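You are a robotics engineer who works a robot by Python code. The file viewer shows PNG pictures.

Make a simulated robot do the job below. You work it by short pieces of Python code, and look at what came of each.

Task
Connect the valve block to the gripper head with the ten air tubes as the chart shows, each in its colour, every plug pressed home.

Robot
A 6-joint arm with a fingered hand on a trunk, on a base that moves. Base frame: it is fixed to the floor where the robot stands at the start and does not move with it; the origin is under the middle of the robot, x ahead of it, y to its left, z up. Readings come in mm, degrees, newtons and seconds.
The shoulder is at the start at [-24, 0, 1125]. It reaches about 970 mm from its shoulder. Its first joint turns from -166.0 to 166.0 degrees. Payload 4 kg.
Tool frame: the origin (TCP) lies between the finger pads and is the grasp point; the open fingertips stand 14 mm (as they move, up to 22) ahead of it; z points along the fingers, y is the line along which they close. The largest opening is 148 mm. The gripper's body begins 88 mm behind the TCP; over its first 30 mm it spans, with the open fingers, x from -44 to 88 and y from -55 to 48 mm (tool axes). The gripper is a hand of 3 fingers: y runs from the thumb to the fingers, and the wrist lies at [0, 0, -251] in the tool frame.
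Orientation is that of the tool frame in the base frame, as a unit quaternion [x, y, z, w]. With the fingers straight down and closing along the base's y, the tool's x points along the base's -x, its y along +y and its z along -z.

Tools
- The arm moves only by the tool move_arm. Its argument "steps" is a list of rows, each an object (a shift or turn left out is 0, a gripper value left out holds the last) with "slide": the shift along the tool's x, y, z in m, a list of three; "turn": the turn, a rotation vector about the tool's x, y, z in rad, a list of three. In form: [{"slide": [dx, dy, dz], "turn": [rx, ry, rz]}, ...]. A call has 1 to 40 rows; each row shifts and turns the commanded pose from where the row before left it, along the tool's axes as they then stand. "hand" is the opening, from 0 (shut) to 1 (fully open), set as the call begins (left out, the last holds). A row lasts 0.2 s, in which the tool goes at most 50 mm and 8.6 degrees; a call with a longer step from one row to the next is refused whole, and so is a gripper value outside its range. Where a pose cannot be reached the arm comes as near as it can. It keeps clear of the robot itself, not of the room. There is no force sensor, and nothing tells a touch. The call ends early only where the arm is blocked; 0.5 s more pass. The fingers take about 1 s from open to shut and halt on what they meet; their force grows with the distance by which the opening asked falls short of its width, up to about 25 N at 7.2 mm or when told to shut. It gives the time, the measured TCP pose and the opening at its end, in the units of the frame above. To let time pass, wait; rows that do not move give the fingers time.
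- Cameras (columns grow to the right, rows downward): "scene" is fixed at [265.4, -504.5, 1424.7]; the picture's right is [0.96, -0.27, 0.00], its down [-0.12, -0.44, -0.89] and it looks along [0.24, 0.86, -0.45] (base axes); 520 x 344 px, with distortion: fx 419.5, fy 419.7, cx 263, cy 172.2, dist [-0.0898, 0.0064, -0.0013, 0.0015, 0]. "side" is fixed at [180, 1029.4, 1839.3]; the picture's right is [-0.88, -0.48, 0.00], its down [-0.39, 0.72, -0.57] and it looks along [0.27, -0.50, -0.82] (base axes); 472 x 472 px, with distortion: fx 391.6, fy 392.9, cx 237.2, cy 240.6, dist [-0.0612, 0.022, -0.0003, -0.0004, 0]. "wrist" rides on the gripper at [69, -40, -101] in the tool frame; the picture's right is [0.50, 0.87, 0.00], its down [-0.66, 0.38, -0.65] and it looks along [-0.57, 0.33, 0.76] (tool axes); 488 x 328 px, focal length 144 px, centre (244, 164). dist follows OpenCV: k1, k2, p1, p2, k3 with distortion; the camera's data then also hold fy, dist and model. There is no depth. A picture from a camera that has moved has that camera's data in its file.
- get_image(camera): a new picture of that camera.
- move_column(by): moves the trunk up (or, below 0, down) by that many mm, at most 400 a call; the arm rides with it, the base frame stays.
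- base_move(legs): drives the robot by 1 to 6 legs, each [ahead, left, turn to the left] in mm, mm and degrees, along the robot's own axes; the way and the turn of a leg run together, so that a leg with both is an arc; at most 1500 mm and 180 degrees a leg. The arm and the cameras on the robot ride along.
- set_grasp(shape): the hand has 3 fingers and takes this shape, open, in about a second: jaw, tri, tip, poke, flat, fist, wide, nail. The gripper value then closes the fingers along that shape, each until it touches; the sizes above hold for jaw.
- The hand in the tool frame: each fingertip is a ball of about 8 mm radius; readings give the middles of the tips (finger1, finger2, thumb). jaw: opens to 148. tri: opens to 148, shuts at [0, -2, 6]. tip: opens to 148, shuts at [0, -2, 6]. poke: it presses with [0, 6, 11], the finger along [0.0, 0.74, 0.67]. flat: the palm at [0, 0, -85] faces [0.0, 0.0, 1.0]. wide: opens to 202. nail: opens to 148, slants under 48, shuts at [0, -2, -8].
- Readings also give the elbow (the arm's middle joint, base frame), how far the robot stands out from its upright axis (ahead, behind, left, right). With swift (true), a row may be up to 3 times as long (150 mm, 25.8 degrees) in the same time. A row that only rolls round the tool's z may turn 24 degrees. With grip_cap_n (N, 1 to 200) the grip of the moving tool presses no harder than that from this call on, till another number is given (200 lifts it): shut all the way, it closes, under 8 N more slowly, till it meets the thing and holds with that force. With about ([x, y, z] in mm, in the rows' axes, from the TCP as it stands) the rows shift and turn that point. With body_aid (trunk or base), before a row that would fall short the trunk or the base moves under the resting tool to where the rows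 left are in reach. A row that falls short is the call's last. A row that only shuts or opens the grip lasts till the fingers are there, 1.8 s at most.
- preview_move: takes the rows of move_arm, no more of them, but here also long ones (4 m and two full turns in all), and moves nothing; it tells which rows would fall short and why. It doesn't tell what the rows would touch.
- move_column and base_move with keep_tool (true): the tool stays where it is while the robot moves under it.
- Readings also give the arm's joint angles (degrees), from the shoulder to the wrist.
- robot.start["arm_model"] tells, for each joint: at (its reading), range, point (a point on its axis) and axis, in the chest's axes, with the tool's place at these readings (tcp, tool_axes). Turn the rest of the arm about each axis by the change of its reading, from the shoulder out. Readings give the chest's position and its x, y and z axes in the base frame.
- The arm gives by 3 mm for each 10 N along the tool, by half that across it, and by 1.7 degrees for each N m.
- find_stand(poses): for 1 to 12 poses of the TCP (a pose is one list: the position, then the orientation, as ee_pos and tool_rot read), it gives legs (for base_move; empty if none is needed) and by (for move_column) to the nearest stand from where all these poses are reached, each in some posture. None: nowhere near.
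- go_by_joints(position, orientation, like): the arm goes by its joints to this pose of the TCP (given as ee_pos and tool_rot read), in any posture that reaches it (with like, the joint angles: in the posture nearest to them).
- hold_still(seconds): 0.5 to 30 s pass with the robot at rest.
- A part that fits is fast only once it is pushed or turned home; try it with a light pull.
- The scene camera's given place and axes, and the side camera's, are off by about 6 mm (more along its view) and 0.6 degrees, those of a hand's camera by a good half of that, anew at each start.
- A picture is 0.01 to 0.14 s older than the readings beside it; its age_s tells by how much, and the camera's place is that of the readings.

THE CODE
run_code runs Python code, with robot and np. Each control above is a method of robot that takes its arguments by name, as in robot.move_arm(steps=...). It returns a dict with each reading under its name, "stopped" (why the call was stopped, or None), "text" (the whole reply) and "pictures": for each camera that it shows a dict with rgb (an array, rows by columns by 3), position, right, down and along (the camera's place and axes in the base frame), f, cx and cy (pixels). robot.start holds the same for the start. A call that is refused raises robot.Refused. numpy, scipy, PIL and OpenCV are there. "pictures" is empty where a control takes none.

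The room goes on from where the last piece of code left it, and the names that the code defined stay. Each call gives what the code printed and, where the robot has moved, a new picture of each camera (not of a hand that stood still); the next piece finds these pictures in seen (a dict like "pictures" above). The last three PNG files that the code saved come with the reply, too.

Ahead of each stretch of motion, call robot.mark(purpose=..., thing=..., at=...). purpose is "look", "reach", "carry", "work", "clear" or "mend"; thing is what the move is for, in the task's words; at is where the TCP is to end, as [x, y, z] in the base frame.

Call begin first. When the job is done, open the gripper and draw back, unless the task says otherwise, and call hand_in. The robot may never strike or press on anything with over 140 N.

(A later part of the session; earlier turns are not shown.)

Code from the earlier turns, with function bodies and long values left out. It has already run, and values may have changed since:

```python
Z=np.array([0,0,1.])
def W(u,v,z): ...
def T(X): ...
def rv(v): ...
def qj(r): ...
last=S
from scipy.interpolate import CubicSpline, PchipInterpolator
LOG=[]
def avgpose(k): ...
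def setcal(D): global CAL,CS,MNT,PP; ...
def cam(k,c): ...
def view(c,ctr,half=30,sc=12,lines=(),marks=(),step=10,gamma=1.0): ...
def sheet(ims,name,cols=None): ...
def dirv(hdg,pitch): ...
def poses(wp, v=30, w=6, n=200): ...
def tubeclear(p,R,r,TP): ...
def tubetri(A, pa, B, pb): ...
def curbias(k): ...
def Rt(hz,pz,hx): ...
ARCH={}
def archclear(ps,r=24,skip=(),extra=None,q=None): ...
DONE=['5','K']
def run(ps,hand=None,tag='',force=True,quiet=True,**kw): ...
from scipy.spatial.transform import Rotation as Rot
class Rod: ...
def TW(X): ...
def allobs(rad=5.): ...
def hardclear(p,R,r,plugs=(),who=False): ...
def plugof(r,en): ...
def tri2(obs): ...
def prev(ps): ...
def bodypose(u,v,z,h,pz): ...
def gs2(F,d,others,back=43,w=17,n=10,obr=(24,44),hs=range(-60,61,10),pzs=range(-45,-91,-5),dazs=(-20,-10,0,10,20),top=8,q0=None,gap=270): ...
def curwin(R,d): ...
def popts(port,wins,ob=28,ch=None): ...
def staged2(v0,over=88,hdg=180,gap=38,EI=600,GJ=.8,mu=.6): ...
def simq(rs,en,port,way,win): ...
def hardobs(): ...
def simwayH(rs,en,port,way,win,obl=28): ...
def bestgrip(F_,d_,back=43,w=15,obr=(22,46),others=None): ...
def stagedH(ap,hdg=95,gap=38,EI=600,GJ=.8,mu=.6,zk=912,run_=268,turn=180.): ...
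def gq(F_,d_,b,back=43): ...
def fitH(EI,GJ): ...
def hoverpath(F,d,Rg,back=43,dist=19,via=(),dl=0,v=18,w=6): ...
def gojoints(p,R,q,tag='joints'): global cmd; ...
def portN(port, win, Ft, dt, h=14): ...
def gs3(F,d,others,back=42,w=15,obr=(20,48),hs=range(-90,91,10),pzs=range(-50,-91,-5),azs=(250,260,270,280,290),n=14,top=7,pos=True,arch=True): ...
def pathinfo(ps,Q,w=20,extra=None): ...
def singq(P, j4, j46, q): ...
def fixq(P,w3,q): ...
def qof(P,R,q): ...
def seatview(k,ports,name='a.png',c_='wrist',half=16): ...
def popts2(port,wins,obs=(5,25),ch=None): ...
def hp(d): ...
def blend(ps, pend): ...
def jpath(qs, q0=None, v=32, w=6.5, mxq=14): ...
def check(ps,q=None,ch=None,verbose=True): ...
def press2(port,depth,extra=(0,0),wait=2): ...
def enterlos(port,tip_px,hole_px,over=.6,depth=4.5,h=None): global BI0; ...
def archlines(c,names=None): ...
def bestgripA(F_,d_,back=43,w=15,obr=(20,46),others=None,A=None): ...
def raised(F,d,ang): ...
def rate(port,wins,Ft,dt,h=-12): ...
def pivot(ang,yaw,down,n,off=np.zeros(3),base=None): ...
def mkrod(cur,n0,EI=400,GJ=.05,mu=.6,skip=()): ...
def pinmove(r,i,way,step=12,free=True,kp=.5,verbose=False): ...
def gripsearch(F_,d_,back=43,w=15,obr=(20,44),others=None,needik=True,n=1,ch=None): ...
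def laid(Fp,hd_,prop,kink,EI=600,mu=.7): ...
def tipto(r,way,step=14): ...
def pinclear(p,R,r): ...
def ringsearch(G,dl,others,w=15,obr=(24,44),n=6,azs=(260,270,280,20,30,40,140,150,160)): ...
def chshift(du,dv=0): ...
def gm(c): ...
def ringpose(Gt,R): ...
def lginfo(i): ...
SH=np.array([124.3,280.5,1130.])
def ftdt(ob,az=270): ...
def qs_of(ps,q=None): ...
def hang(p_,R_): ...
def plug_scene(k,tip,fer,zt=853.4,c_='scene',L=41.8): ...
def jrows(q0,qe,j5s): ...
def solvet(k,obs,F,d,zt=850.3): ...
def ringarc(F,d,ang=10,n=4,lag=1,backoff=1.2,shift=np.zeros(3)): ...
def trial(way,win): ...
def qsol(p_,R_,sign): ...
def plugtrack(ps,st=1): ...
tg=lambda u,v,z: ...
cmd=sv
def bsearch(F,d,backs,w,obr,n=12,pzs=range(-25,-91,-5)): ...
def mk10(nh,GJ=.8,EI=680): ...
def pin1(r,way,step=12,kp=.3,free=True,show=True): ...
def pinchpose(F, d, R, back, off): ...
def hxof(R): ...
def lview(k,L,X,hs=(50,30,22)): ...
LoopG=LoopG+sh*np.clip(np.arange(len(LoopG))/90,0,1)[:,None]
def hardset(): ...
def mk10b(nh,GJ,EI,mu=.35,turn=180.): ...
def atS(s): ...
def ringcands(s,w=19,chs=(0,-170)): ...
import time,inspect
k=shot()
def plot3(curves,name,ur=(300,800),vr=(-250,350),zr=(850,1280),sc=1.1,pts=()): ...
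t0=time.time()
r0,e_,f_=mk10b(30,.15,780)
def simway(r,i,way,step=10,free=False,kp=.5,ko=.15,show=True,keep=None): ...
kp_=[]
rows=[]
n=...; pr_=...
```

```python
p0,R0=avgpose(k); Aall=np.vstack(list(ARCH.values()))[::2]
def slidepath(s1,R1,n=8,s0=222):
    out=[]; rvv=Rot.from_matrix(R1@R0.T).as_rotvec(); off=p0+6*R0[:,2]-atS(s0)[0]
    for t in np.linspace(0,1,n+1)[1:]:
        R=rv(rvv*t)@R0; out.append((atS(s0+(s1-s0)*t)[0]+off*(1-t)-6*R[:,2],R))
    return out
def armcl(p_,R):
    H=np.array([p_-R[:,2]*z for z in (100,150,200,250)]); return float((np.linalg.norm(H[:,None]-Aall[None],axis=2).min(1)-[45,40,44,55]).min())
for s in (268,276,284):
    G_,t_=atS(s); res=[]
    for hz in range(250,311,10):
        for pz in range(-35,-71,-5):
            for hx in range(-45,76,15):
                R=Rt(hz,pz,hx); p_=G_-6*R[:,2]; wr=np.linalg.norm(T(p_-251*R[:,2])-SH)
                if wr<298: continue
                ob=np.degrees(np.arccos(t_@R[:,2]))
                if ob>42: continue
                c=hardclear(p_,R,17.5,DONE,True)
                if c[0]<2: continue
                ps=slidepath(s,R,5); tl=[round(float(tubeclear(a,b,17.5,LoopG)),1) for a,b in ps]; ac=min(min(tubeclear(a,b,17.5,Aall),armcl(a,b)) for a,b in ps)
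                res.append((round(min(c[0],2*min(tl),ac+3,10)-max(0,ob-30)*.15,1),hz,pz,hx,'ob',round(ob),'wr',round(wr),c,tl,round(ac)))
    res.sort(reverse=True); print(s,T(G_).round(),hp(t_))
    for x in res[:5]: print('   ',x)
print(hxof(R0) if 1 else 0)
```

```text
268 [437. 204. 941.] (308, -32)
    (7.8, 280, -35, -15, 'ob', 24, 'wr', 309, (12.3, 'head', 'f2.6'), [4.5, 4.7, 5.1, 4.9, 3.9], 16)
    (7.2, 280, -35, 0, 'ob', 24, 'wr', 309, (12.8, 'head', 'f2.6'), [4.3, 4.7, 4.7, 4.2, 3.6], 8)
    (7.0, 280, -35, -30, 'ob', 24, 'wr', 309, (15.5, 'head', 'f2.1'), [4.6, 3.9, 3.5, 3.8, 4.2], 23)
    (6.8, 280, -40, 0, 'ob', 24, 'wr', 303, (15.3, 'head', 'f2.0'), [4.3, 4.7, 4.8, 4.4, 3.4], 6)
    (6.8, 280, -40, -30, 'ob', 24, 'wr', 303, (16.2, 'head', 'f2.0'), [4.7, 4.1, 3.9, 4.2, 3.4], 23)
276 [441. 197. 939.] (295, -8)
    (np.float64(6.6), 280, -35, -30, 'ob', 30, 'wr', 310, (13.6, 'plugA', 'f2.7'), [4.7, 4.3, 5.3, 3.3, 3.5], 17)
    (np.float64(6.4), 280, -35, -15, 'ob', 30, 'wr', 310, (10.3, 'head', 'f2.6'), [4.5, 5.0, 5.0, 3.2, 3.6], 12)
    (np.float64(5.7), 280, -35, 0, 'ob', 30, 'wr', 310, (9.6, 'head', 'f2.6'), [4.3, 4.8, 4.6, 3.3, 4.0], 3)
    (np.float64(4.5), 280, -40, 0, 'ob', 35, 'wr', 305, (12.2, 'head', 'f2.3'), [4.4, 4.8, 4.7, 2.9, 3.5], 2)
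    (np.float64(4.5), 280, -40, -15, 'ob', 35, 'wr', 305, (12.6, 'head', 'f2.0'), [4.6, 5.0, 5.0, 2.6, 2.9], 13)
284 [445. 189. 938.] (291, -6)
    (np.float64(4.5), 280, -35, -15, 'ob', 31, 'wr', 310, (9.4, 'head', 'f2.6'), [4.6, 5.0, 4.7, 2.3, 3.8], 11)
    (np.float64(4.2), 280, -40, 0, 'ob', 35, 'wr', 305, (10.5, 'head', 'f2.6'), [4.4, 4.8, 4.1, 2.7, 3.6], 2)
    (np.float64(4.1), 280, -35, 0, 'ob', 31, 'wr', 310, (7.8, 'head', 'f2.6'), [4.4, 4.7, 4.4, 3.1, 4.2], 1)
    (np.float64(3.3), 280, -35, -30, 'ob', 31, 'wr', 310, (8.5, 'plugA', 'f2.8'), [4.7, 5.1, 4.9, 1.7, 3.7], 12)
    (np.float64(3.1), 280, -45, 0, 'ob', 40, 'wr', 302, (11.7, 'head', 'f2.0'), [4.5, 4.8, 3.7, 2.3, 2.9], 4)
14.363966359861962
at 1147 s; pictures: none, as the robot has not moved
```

```python
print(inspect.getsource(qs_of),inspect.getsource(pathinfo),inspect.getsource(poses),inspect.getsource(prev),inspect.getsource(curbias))
BI=curbias(k); print(BI)
R1=Rt(280,-36,-15); ps=[(a-BI,b) for a,b in slidepath(281,R1,11)]
print(np.round(qs_of(ps)).astype(int)); print([ (round(float(tubeclear(a+BI,b,17.5,LoopG)),1),round(float(hardclear(a+BI,b,17.5,DONE)))) for a,b in ps]); print(archclear(ps,17.5))
```

```text
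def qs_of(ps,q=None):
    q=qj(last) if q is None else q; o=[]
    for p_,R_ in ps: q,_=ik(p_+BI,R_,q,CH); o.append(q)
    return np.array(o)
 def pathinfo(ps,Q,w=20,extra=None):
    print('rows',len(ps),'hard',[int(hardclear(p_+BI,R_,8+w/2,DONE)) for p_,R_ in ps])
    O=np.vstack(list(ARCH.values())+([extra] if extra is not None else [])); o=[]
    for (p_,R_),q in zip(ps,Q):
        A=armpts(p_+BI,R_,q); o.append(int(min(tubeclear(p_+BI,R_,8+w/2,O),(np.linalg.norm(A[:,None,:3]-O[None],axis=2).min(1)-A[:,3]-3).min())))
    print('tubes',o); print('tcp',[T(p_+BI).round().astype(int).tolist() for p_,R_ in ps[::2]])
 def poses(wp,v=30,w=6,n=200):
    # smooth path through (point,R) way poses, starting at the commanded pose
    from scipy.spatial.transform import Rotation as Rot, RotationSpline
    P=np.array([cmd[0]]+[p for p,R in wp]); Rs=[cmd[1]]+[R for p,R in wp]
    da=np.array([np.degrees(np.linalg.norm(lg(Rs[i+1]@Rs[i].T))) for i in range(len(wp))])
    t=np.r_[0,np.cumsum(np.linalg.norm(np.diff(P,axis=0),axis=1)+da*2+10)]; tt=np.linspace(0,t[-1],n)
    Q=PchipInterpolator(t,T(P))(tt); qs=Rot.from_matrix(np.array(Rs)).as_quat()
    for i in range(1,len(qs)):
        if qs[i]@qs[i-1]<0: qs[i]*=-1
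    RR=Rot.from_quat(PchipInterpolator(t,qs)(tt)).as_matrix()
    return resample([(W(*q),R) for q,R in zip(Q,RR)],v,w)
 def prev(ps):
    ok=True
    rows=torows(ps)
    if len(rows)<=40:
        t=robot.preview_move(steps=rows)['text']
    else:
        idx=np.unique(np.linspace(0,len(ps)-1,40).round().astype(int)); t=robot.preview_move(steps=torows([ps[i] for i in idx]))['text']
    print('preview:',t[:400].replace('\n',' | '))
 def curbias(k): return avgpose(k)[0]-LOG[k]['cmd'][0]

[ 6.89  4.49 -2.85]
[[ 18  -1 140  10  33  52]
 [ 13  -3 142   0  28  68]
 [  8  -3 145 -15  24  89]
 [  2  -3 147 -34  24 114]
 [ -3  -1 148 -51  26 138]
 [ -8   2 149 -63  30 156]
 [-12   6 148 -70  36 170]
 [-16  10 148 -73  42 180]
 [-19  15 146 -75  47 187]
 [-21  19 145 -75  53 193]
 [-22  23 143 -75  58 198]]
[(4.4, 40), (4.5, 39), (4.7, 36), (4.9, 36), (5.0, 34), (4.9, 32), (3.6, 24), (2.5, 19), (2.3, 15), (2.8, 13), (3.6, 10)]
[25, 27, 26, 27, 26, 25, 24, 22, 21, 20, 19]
at 1147 s; pictures: none, as the robot has not moved
```

```python
q0=qj(last)
for s in (262,270,278):
    G_,t_=atS(s); res=[]
    for hz in range(240,311,10):
        for pz in range(-30,-76,-5):
            for hx in range(0,76,10):
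                R=Rt(hz,pz,hx); p_=G_-6*R[:,2]; wr=np.linalg.norm(T(p_-251*R[:,2])-SH)
                if wr<296: continue
                ob=np.degrees(np.arccos(t_@R[:,2]))
                if ob>48: continue
                c=hardclear(p_,R,17.5,DONE,True)
                if c[0]<2: continue
                ps=slidepath(s,R,5); tl=[round(float(tubeclear(a,b,17.5,LoopG)),1) for a,b in ps]; ac=min(min(tubeclear(a,b,17.5,Aall),armcl(a,b)) for a,b in ps)
                sc=min(c[0],2*min(tl),ac+8,10)-max(0,ob-30)*.15
                if sc<-1: continue
                Q=qs_of([(a-BI,b) for a,b in ps],q0)
                if Q[:,5].max()>168: continue
                res.append((round(float(sc),1),hz,pz,hx,'ob',round(ob),'wr',round(wr),c[:2],tl,round(ac),'j3',int(Q[:,2].max()),'j6',int(Q[:,5].max())))
    res.sort(reverse=True); print(s,T(G_).round(),hp(t_))
    for x in res[:6]: print('   ',x)
```

```text
262 [435. 206. 944.] (319, -53)
    (7.8, 280, -45, 10, 'ob', 27, 'wr', 298, (21.1, 'plugA'), [4.2, 4.4, 4.8, 4.4, 3.9], 5, 'j3', 145, 'j6', 164)
    (7.4, 280, -45, 20, 'ob', 27, 'wr', 298, (16.6, 'plugA'), [4.0, 4.1, 4.5, 4.1, 3.7], 4, 'j3', 145, 'j6', 154)
    (6.6, 280, -70, 40, 'ob', 24, 'wr', 301, (12.9, 'plugA'), [4.0, 4.3, 5.0, 5.1, 3.3], -1, 'j3', 143, 'j6', 92)
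    (6.2, 280, -40, 20, 'ob', 30, 'wr', 302, (16.2, 'plugA'), [3.9, 4.0, 4.4, 3.8, 3.1], 6, 'j3', 145, 'j6', 159)
    (6.0, 280, -65, 20, 'ob', 23, 'wr', 297, (18.4, 'plugA'), [4.2, 4.5, 5.0, 5.1, 3.0], -1, 'j3', 144, 'j6', 124)
    (5.8, 280, -65, 30, 'ob', 23, 'wr', 297, (14.8, 'plugA'), [4.1, 4.3, 4.9, 5.1, 3.7], -2, 'j3', 144, 'j6', 114)
270 [439. 202. 940.] (301, -17)
    (7.6, 280, -40, 20, 'ob', 29, 'wr', 304, (11.8, 'plugA'), [4.0, 4.2, 4.2, 3.8, 4.4], 0, 'j3', 144, 'j6', 159)
    (6.7, 280, -45, 10, 'ob', 33, 'wr', 300, (16.0, 'head'), [4.3, 4.6, 4.6, 3.9, 3.6], 0, 'j3', 145, 'j6', 165)
    (6.6, 280, -35, 20, 'ob', 26, 'wr', 309, (10.9, 'plugA'), [4.0, 4.1, 4.1, 3.5, 3.3], 2, 'j3', 145, 'j6', 163)
    (5.8, 280, -45, 20, 'ob', 33, 'wr', 300, (12.7, 'plugA'), [4.1, 4.3, 4.4, 3.9, 4.2], -2, 'j3', 145, 'j6', 155)
    (5.4, 280, -50, 10, 'ob', 37, 'wr', 298, (17.1, 'head'), [4.3, 4.7, 4.7, 3.5, 3.2], -1, 'j3', 145, 'j6', 159)
    (4.4, 280, -30, 20, 'ob', 23, 'wr', 316, (10.1, 'plugA'), [3.9, 3.9, 3.9, 3.0, 2.2], 3, 'j3', 145, 'j6', 167)
278 [442. 195. 939.] (293, -7)
    (5.2, 280, -30, 20, 'ob', 26, 'wr', 316, (8.8, 'plugA'), [3.9, 4.4, 3.8, 3.4, 3.7], -3, 'j3', 145, 'j6', 167)
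    (3.4, 280, -45, 10, 'ob', 40, 'wr', 301, (13.6, 'head'), [4.3, 4.7, 4.5, 2.7, 3.1], -3, 'j3', 145, 'j6', 165)
    (3.2, 280, -35, 20, 'ob', 31, 'wr', 310, (10.3, 'plugA'), [4.0, 4.5, 4.0, 3.7, 4.0], -5, 'j3', 145, 'j6', 163)
    (2.6, 280, -50, 10, 'ob', 44, 'wr', 299, (14.7, 'head'), [4.3, 4.8, 4.5, 2.4, 2.4], -1, 'j3', 145, 'j6', 159)
    (1.8, 280, -40, 20, 'ob', 35, 'wr', 305, (11.7, 'plugA'), [4.0, 4.5, 4.2, 3.5, 3.4], -5, 'j3', 144, 'j6', 159)
    (1.5, 270, -40, 0, 'ob', 39, 'wr', 338, (11.3, 'head'), [4.3, 4.7, 4.1, 1.8, 2.8], -5, 'j3', 142, 'j6', 166)
at 1147 s; pictures: none, as the robot has not moved
```

```python
R1=Rt(277,-41,14); ps=[(a-BI,b) for a,b in slidepath(273,R1,10)]
Q=qs_of(ps); print(np.round(Q).astype(int).tolist()); print([ (round(float(tubeclear(a+BI,b,17.5,LoopG)),1),round(float(hardclear(a+BI,b,17.5,DONE)))) for a,b in ps]); print(archclear(ps,17.5)); prev(ps)
```

```text
[[17, -1, 138, 8, 35, 52], [12, -1, 140, -3, 31, 66], [6, -1, 142, -16, 30, 83], [1, 0, 143, -30, 30, 101], [-4, 2, 144, -43, 32, 117], [-8, 5, 144, -53, 35, 131], [-12, 8, 144, -60, 40, 141], [-16, 12, 144, -64, 45, 150], [-19, 16, 143, -67, 50, 156], [-21, 20, 142, -69, 55, 161]]
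[(4.1, 41), (4.1, 38), (4.1, 36), (4.6, 33), (4.5, 30), (4.2, 25), (4.0, 22), (3.3, 19), (3.3, 15), (4.0, 13)]
[24, 21, 19, 16, 15, 12, 9, 8, 5, 2]
preview: every row is in reach | fingertips at the last pose, as now bent (base frame): [[303.0, 394.0, 944.0], [280.0, 375.0, 947.0], [278.0, 397.0, 925.0]]
at 1147 s; pictures: scene, wrist, side
```

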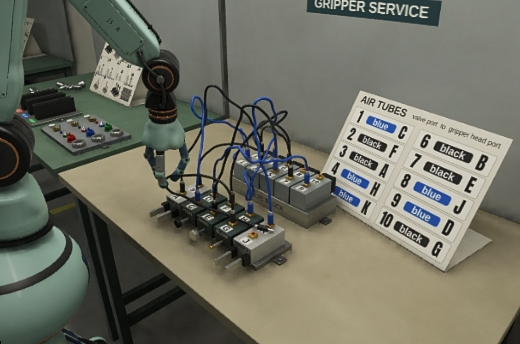

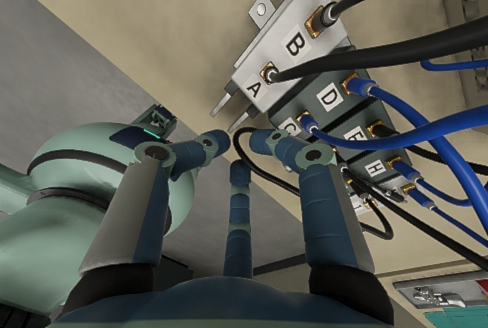

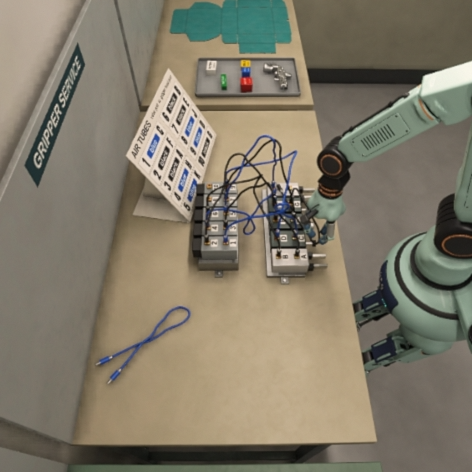

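```python
robot.mark(purpose='mend',thing='black tube 10-G (hold it past its bend)',at=(ps[-1][0]+BI).round().tolist())
k=run(ps,hand=19/148,tag='slideG')
cw=cam(k,'wrist'); cs=cam(k,'scene'); cd=cam(k,'side'); P=avgpose(k)[0]
print(curbias(k)-BI)
sheet([view(cw,cw.proj(P),70,5,lines=[cw.proj(LoopG[100:170])],gamma=.7),view(cs,cs.proj(P),50,7,lines=[cs.proj(LoopG[60:200])],gamma=.7)],'a.png')
```

```text
t=1149.6 stop: None TCP(uvz) [439.9  203.56 942.2 ] err(uvz) [ 8.17  0.88 -4.02] rot [-0.03 -0.15  0.25] w 18.8 [[14.7, 9.5, 5.6], [-13.9, 9.0, 6.3], [0.1, -18.7, 6.3]] q [-21.  20. 142. -70.  55. 161.]
[ 0.14  0.59 -0.82]
at 1150 s; pictures: scene, wrist, side, a.png
```

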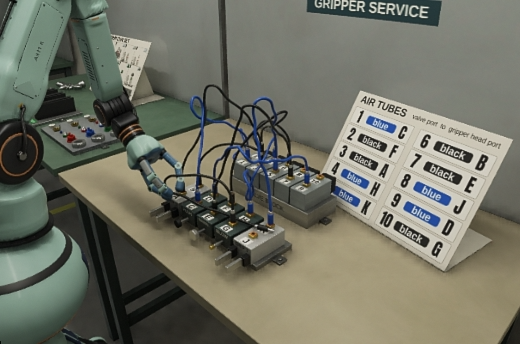

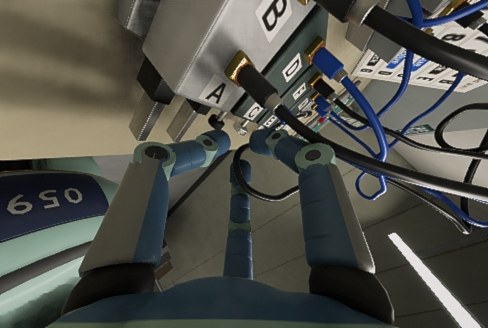

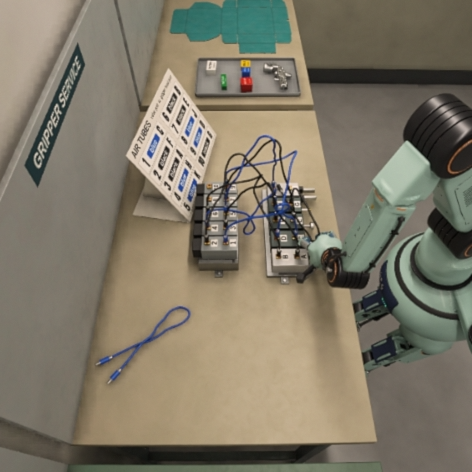

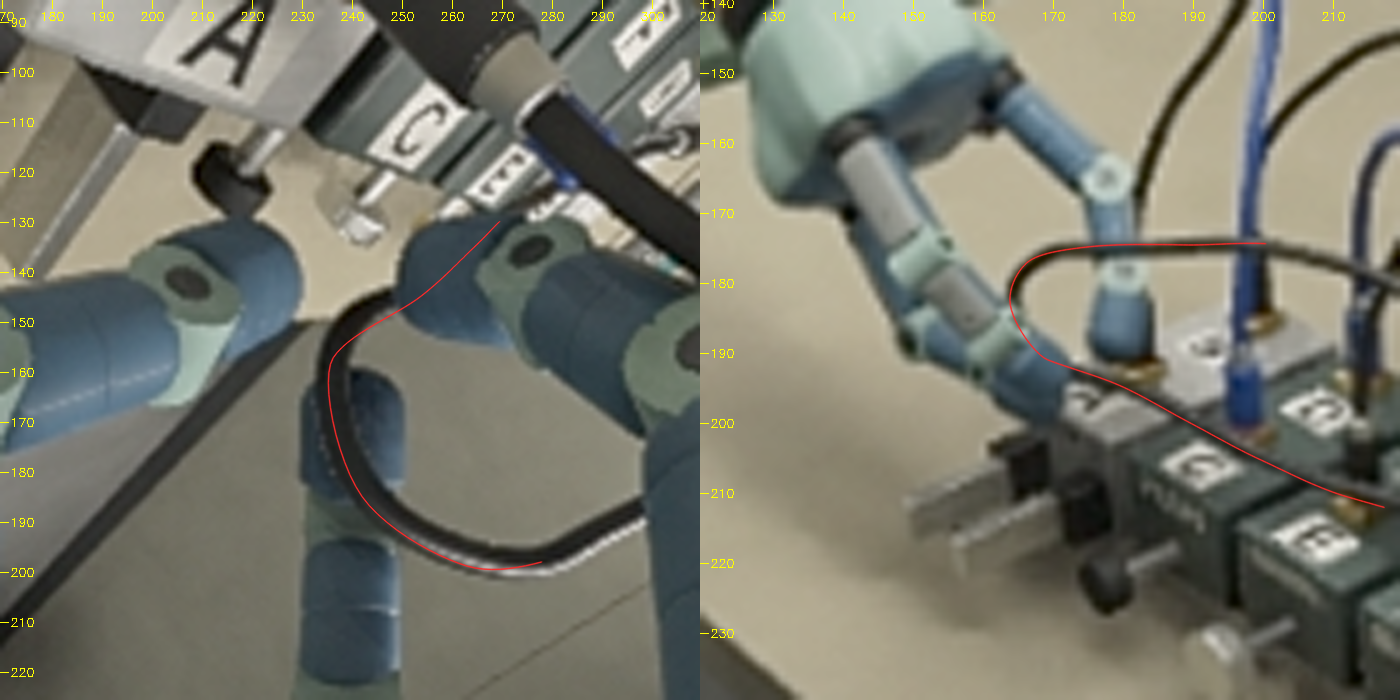

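```python
robot.mark(purpose='mend',thing='black tube 10-G (hold it past its bend)',at=(cmd[0]+BI).round().tolist())
k=run([cmd]*4,hand=6/148,tag='ringG2',grip_cap_n=12)
cw=cam(k,'wrist'); cs=cam(k,'scene'); P=avgpose(k)[0]; BI=curbias(k)
sheet([view(cw,cw.proj(P),70,5,lines=[cw.proj(LoopG[100:170])],gamma=.7),view(cs,cs.proj(P),50,7,lines=[cs.proj(LoopG[60:200])],gamma=.7)],'a.png')
def rp(u,v,z,hz,pz,hx):
    R=Rt(hz,pz,hx); return (W(u,v,z)-6*R[:,2]-BI,R)
ps=poses([rp(425,200,995,275,-52,12),rp(415,182,1072,270,-72,10),rp(417,135,1132,270,-88,15),rp(422,88,1162,100,-80,25)],v=22,w=6)
Q=qs_of(ps); print(np.round(Q[::2]).astype(int).tolist()); pathinfo(ps,Q,6); prev(ps)
```

```text
t=1151.0 stop: None TCP(uvz) [440.08 203.69 941.9 ] err(uvz) [ 8.36  1.   -4.32] rot [ 0.03 -0.06  0.17] w 5.8 [[10.8, 5.4, 5.7], [-9.6, 5.9, 5.6], [0.0, -11.1, 6.3]] q [-21.  20. 142. -69.  55. 161.]
[[-20, 17, 142, -67, 54, 158], [-17, 5, 143, -57, 51, 142], [-9, -7, 141, -42, 50, 119], [3, -14, 136, -24, 52, 92], [16, -16, 130, -10, 56, 68], [29, -14, 122, 2, 64, 45], [39, -8, 113, 10, 74, 26], [42, -4, 109, 11, 78, 19]]
rows 15 hard [22, 41, 58, 75, 92, 110, 126, 142, 157, 171, 185, 196, 205, 209, 211]
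tubes [0, 9, 21, 33, 44, 46, 50, 58, 68, 75, 85, 88, 82, 80, 79]
tcp [[437, 204, 952], [426, 204, 992], [419, 199, 1033], [415, 186, 1073], [416, 165, 1108], [417, 135, 1138], [420, 102, 1161], [422, 87, 1168]]
preview: every row is in reach | fingertips at the last pose, as now bent (base frame): [[334.0, 287.0, 1162.0], [323.0, 271.0, 1161.0], [315.0, 288.0, 1164.0]]
at 1151 s; pictures: scene, wrist, side, a.png
```

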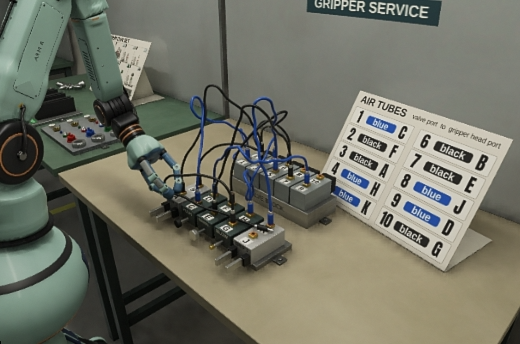

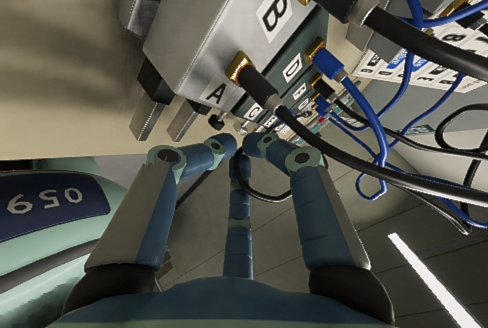

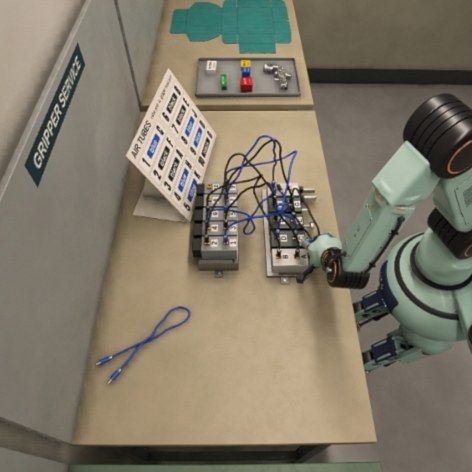

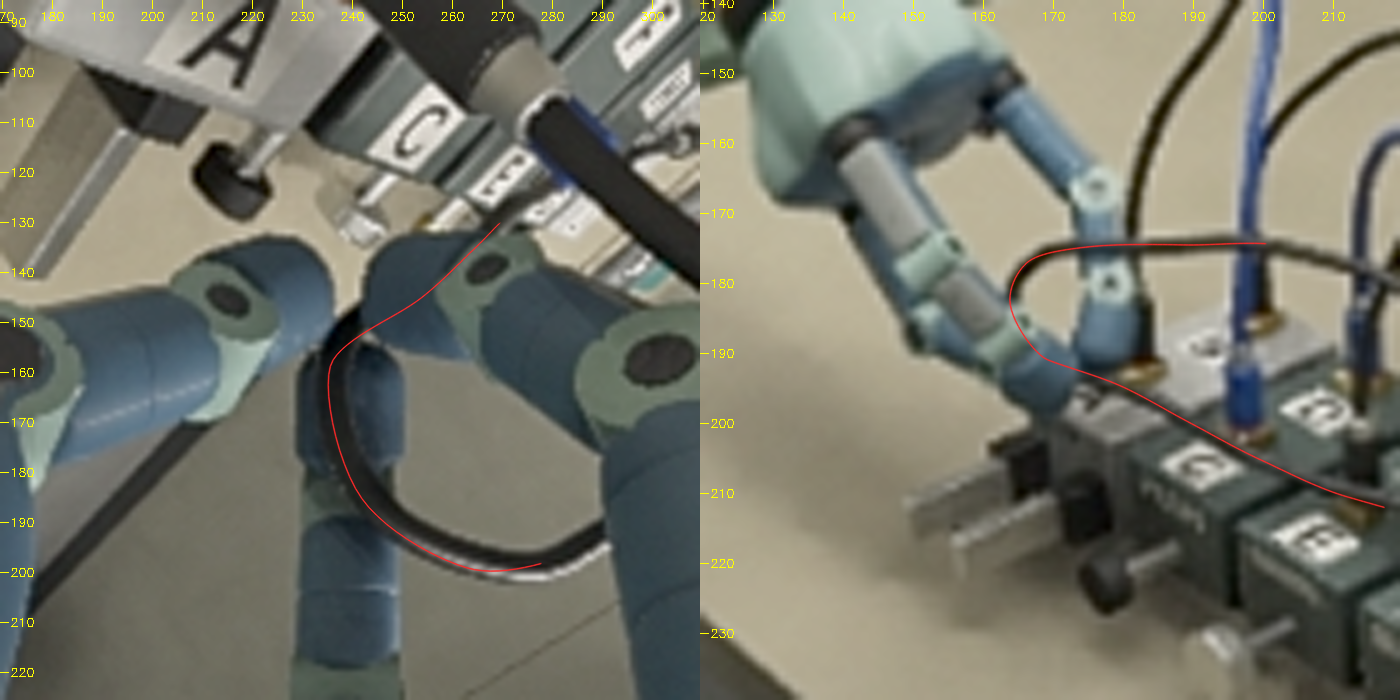

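```python
robot.mark(purpose='mend',thing='black tube 10-G (lift its free leg out from behind plug G)',at=(ps[-1][0]+BI).round().tolist())
psL=ps; k=run([cmd]+psL[:11],hand=2.8/148,tag='liftG1',grip_cap_n=10)
cw=cam(k,'wrist'); cs=cam(k,'scene'); P=avgpose(k)[0]
sheet([view(cw,cw.proj(P),80,4,gamma=.7),view(cs,cs.proj(W(470,70,1010)),75,6,gamma=.7)],'a.png')
```

```text
t=1154.0 stop: None TCP(uvz) [ 415.82  134.51 1138.5 ] err(uvz) [ 7.83  0.38 -3.2 ] rot [ 0.16 -0.33  0.29] w 0.0 [[8.4, 5.0, 9.0], [-6.9, 6.3, 8.2], [-0.1, -8.8, 8.3]] q [ 29. -14. 123.   2.  64.  45.]
at 1154 s; pictures: scene, wrist, side, a.png
```

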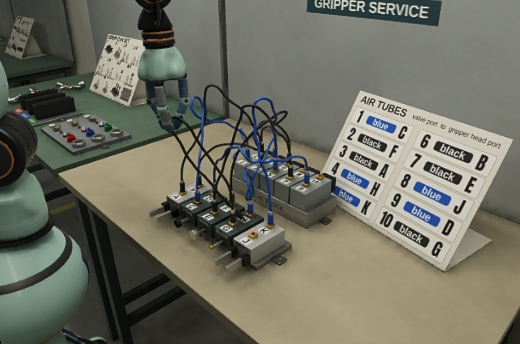

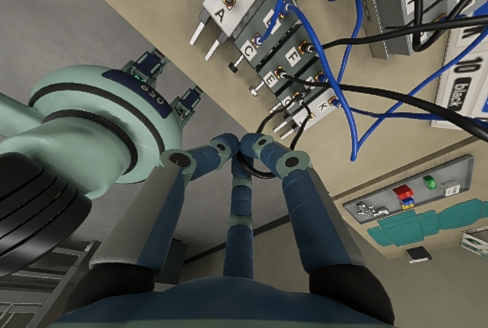

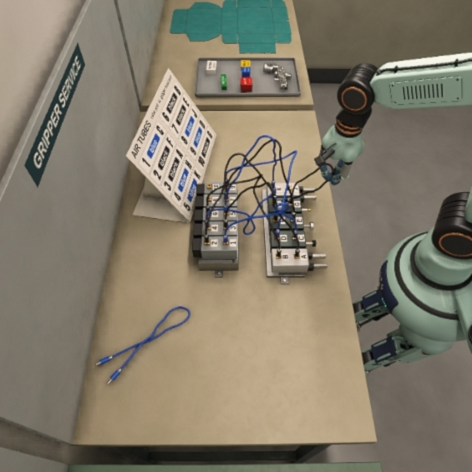

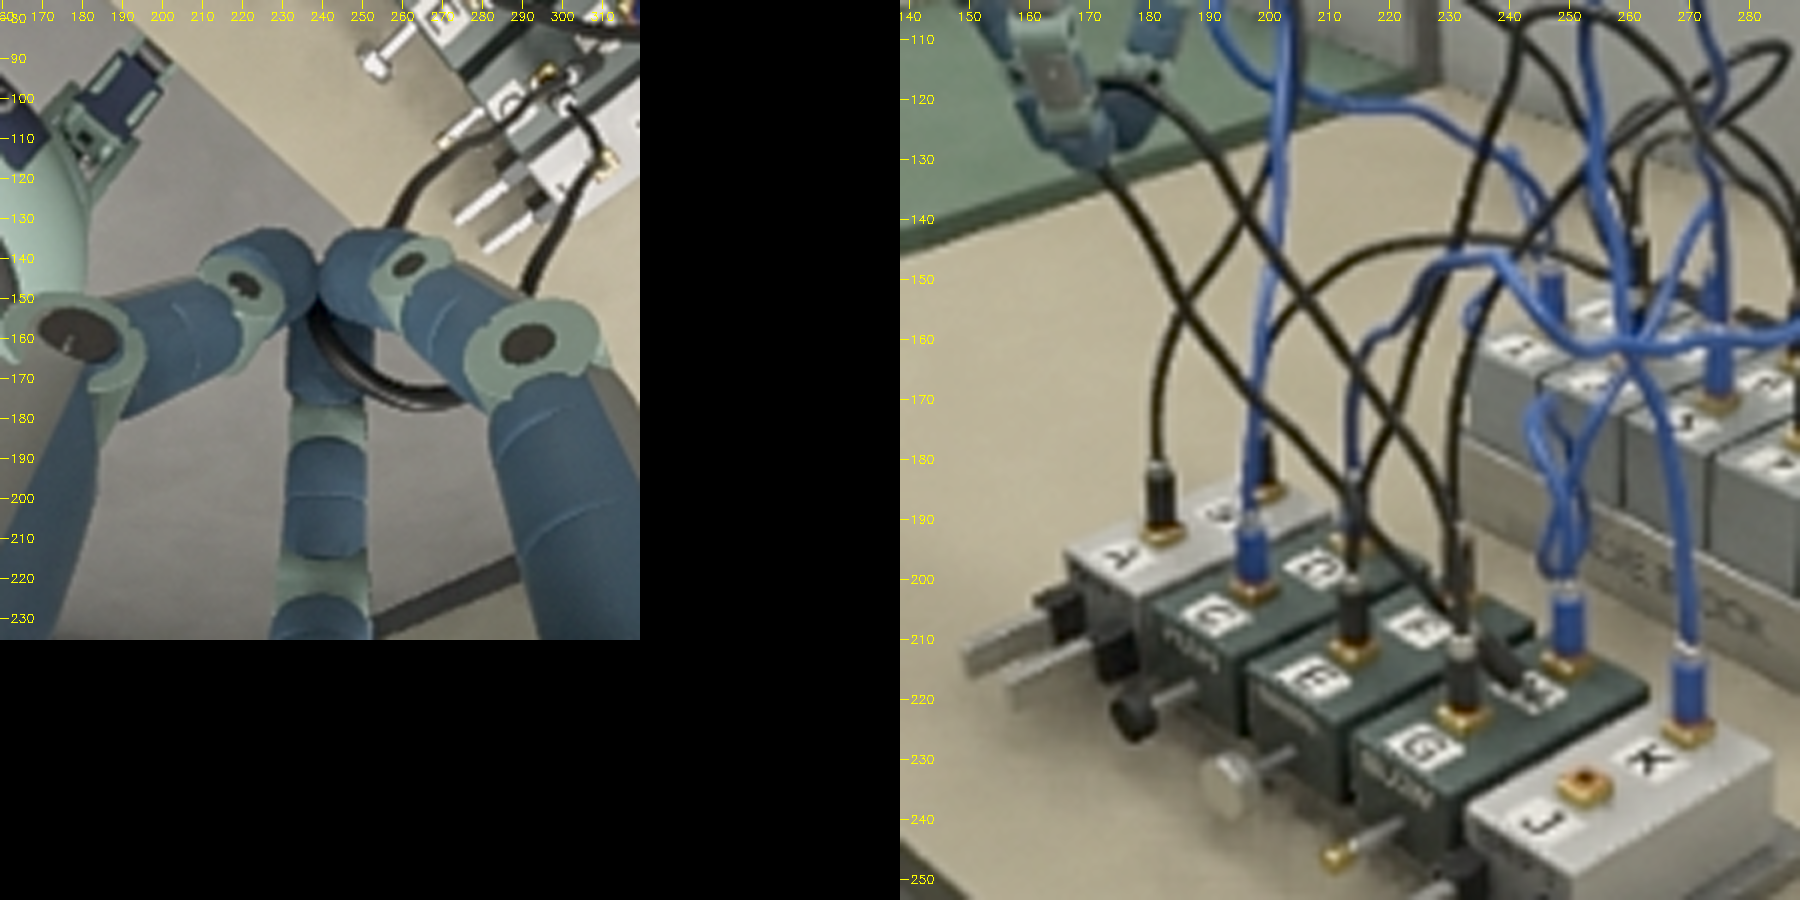

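```python
print([m for m in dir(cs) if not m.startswith('__')])
cd=cam(k,'side')
sheet([view(cs,cs.proj(W(490,35,925)),25,16,gamma=.6,step=5),view(cw,cw.proj(W(490,35,925)),25,16,gamma=.6,step=5)],'a.png')
sheet([view(cd,cd.proj(W(460,70,1020)),40,12,gamma=.7,step=5)],'b.png')
```

```text
['R', 'adj', 'copy', 'cx', 'cy', 'd', 'fx', 'fy', 'onz', 'p', 'proj', 'ray', 'rgb']
at 1154 s; pictures: a.png, b.png
```

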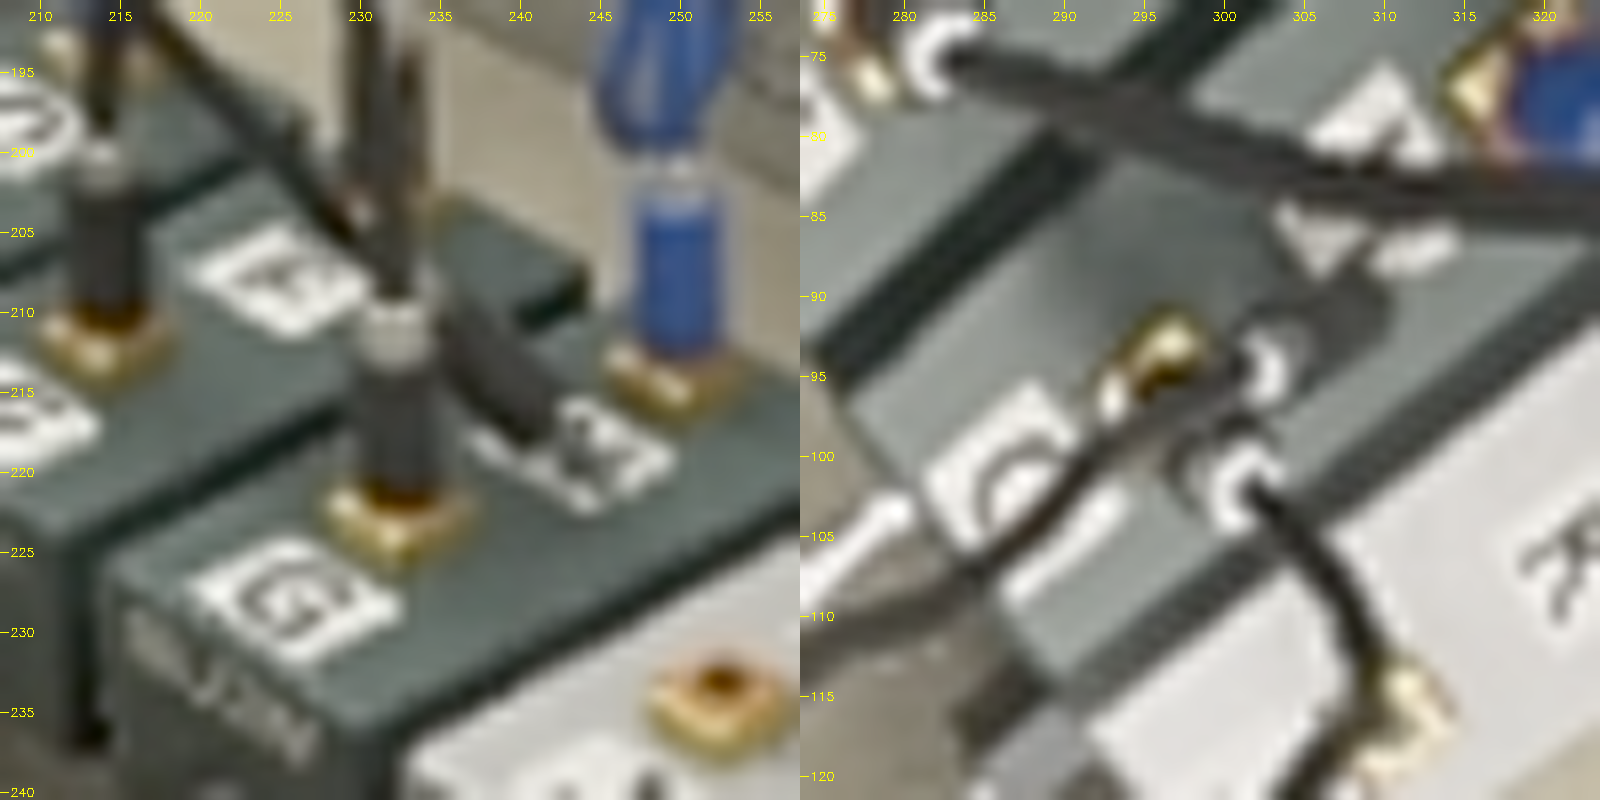

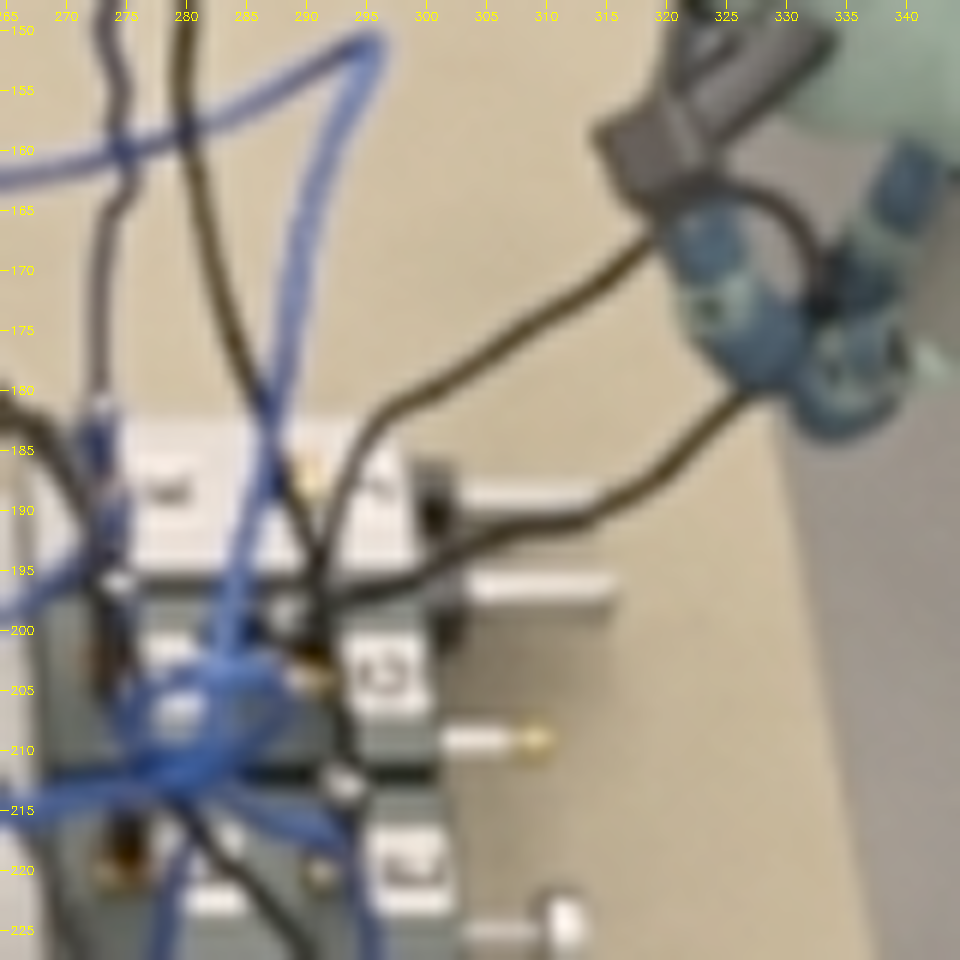

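```python
Fe=tri2([(cs,(234,210.5)),(cw,(302,94.5))]); Fb=tri2([(cs,(241.3,216.8)),(cw,(308.5,91))]); print(hp((Fb-Fe)/np.linalg.norm(Fb-Fe)))
leg1=tubetri(cs,[(232,205),(230.5,192),(226,180),(218,168),(207,154),(196,139),(186,126),(178,118.5)],cd,[(291,198),(292,190),(295.5,183),(305,177),(314,171),(319,167),(323,163),(329,164),(332,170)])
leg2=tubetri(cs,[(172,132),(179,141),(186,153),(195,165),(205,176),(214,187),(224,200),(230,206)],cd,[(331,178),(327,180.5),(320,187),(313,191),(304,192.5),(297,196),(290,198),(287,199)])
G_=avgpose(k)[0]+8*avgpose(k)[1][:,2]
L2=np.linalg.norm(np.diff(np.vstack([G_,leg2,Fe]),axis=0),axis=1).sum(); L1=np.linalg.norm(np.diff(np.vstack([PP['G']+Z*31,leg1]),axis=0),axis=1).sum(); print('leg2 ring->ferrule',L2,'leg1',L1,T(G_))
```

```text
[496.1  38.8 933.3] [[-0.3, 0.1], [0.4, -0.1]]
[509.2  28.  916.6] [[0.3, -0.2], [-0.4, 0.1]]
(320, -45)
(232, 205) [487.  34. 954.] 0.1
(230.5, 192) [484.  33. 987.] 0.0
(226, 180) [ 488.   50. 1008.] 0.0
(218, 168) [ 500.   92. 1018.] 0.0
(207, 154) [ 455.   67. 1074.] 0.1
(196, 139) [ 439.   78. 1109.] 0.1
(186, 126) [ 426.   90. 1136.] 0.1
(178, 118.5) [ 421.  109. 1149.] 0.1
(172, 132) [ 414.  124. 1118.] 0.1
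(179, 141) [ 425.  120. 1096.] 0.0
(186, 153) [ 434.  112. 1069.] 0.1
(195, 165) [ 446.  100. 1041.] 0.1
(205, 176) [ 457.   83. 1017.] 0.1
(214, 187) [468.  67. 993.] 0.1
(224, 200) [480.  51. 962.] 0.0
(230, 206) [489.  42. 947.] 0.1
leg2 ring->ferrule 237.8684103164834 leg1 285.8228840682949 [ 415.74  134.45 1130.35]
at 1154 s; pictures: none, as the robot has not moved
```

```python
ra=simway(r0,14,[(425,208,1005,270,-80),(415,190,1075,120,-85),(416,134,1130,130,-65)],show=False)
print(ra.X()[[4,7,10,12,14,16,19,22,25,27,28]].round().astype(int).tolist())
for w in [(420,105,1160,130,-35),(420,105,1168,130,-25),(405,85,1168,150,-25),(400,110,1158,140,-15)]:
    rb=simway(ra,14,[w],show=False); print('    tip',rb.X()[-1].round())
```

```text
(416, 134, 1130, 130, -65) held [504.  15. 918.] (303, -42) tan (127, -61) F 0.12
[[480, 40, 1001], [467, 60, 1052], [450, 85, 1100], [437, 102, 1131], [419, 130, 1138], [416, 133, 1103], [436, 109, 1056], [455, 84, 1009], [477, 56, 965], [492, 34, 939], [510, 6, 908]]
(420, 105, 1160, 130, -35) held [483.  43. 920.] (316, -56) tan (129, -33) F 0.37
    tip [489.  38. 909.]
(420, 105, 1168, 130, -25) held [462.  64. 921.] (315, -62) tan (129, -19) F 0.81
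    tip [467.  60. 909.]
(405, 85, 1168, 150, -25) held [455.  54. 921.] (330, -62) tan (148, -20) F 0.75
    tip [461.  51. 909.]
(400, 110, 1158, 140, -15) held [458.  62. 920.] (321, -54) tan (139, -18) F 0.46
    tip [464.  57. 909.]
at 1154 s; pictures: none, as the robot has not moved
```

```python
BI=curbias(k)
for hz,pz,hx in [(135,-58,45),(115,-60,35),(120,-65,40),(105,-60,35)]:
    p_,R_=rp(412,103,1160,hz,pz,hx); print(hz,pz,hx,qs_of([(p_,R_)]).round(), archclear([(p_,R_)],10))
```

```text
135 -58 45 [[39.  9. 97.  7. 99.  4.]] [84]
115 -60 35 [[ 44.   7. 101.  15.  96.   7.]] [86]
120 -65 40 [[ 42.   4. 103.  12.  92.   5.]] [90]
105 -60 35 [[ 47.   5. 103.  19.  94.   3.]] [90]
at 1154 s; pictures: none, as the robot has not moved
```

```python
ps=poses([rp(412,103,1160,130,-59,40)],v=14,w=5); Q=qs_of(ps); pathinfo(ps,Q,6)
robot.mark(purpose='mend',thing='black tube 10-G (lift its free leg out from behind plug G)',at=(ps[-1][0]+BI).round().tolist())
k=run(ps,tag='liftG2')
cw=cam(k,'wrist'); cs=cam(k,'scene'); cd=cam(k,'side'); P=avgpose(k)[0]
sheet([view(cw,cw.proj(P),80,4,gamma=.7),view(cs,cs.proj(W(470,60,1030)),75,6,gamma=.7)],'a.png')
```

```text
rows 10 hard [188, 191, 193, 196, 198, 201, 204, 207, 209, 209]
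tubes [87, 91, 88, 85, 83, 80, 79, 77, 76, 76]
tcp [[416, 133, 1140], [415, 124, 1146], [415, 116, 1153], [414, 108, 1159], [414, 102, 1164]]
t=1156.3 stop: None TCP(uvz) [ 414.64  100.32 1164.6 ] err(uvz) [ 8.34  0.27 -3.9 ] rot [-0.13 -0.06 -0.26] w 0.0 [[7.8, 5.4, 7.7], [-6.9, 6.3, 8.2], [-0.1, -8.8, 8.3]] q [40.  8. 98. 10. 98.  8.]
at 1156 s; pictures: scene, wrist, side, a.png
```

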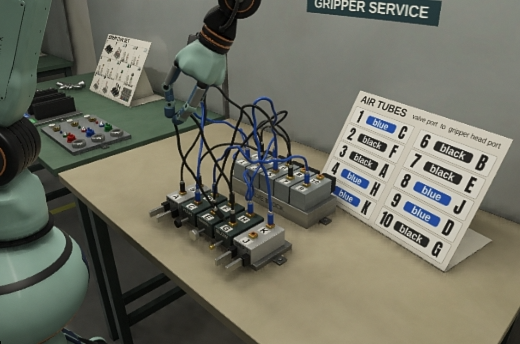

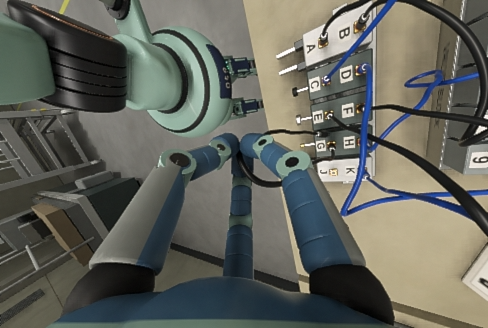

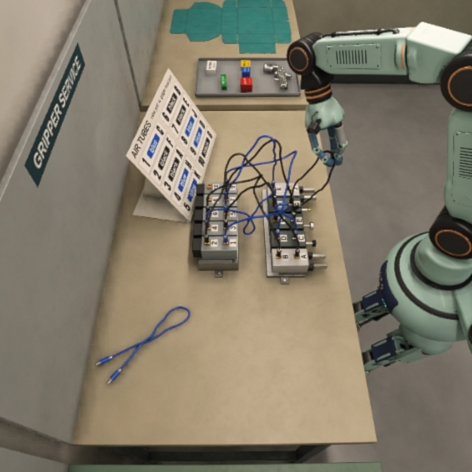

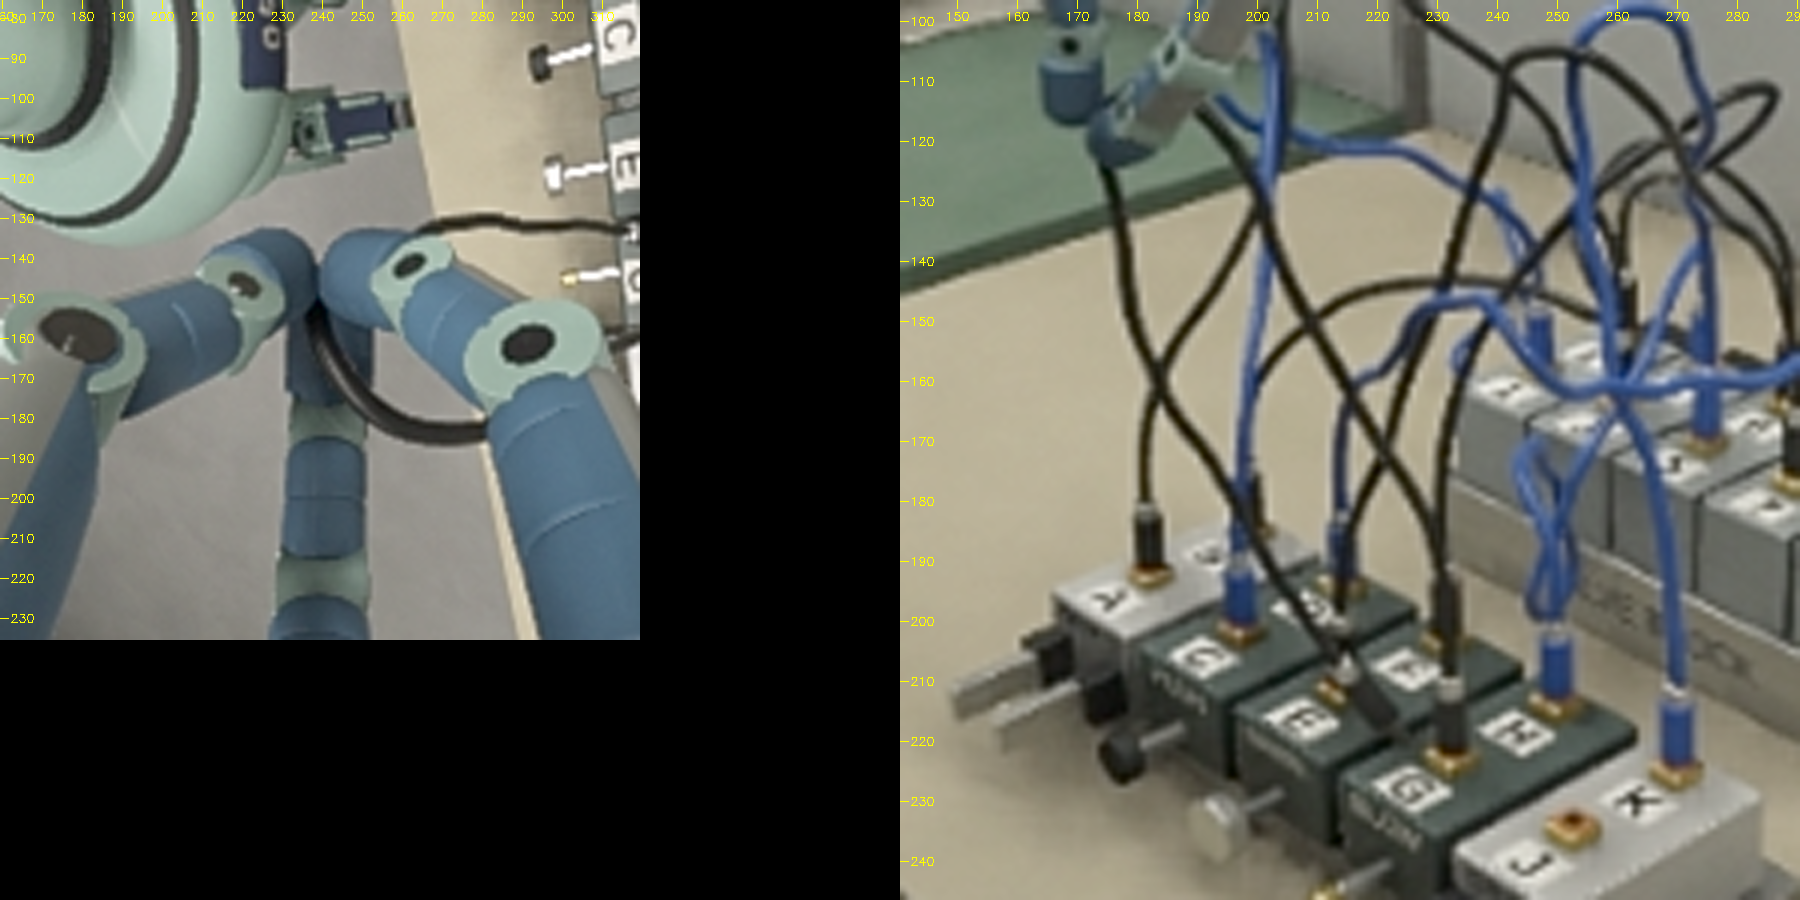

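```python
sheet([view(cs,cs.proj(W(480,60,925)),20,18,gamma=.6,step=5),view(cw,cw.proj(W(480,60,925)),20,18,gamma=.6,step=5)],'a.png')
Fe=tri2([(cs,(215,208)),(cw,(318,133.5))]); G_=avgpose(k)[0]+8*avgpose(k)[1][:,2]; print(T(G_),np.linalg.norm(G_-Fe),np.linalg.norm(G_-PP['G']-Z*31))
ra=simway(r0,15,[(430,205,1000,290,-45),(420,185,1070,280,-70),(416,134,1130,300,-80),(412,103,1158,130,-75)],show=False,ko=.02)
print(ra.X()[[4,7,10,12,14,16,19,22,25,27,28]].round().astype(int).tolist())
```

```text
[466.   66.8 940.9] [[-0.1, 0.0], [0.1, 0.1]]
[ 412.26  104.12 1157.78] 226.54911300327817 236.85773500767704
(412, 103, 1158, 130, -75) held [459.  70. 921.] (319, -64) tan (113, -64) F 0.33
[[478, 39, 1001], [462, 51, 1054], [445, 61, 1107], [435, 63, 1143], [422, 82, 1170], [411, 107, 1149], [414, 107, 1093], [423, 100, 1037], [438, 89, 984], [449, 79, 949], [464, 66, 909]]
at 1156 s; pictures: a.png
```

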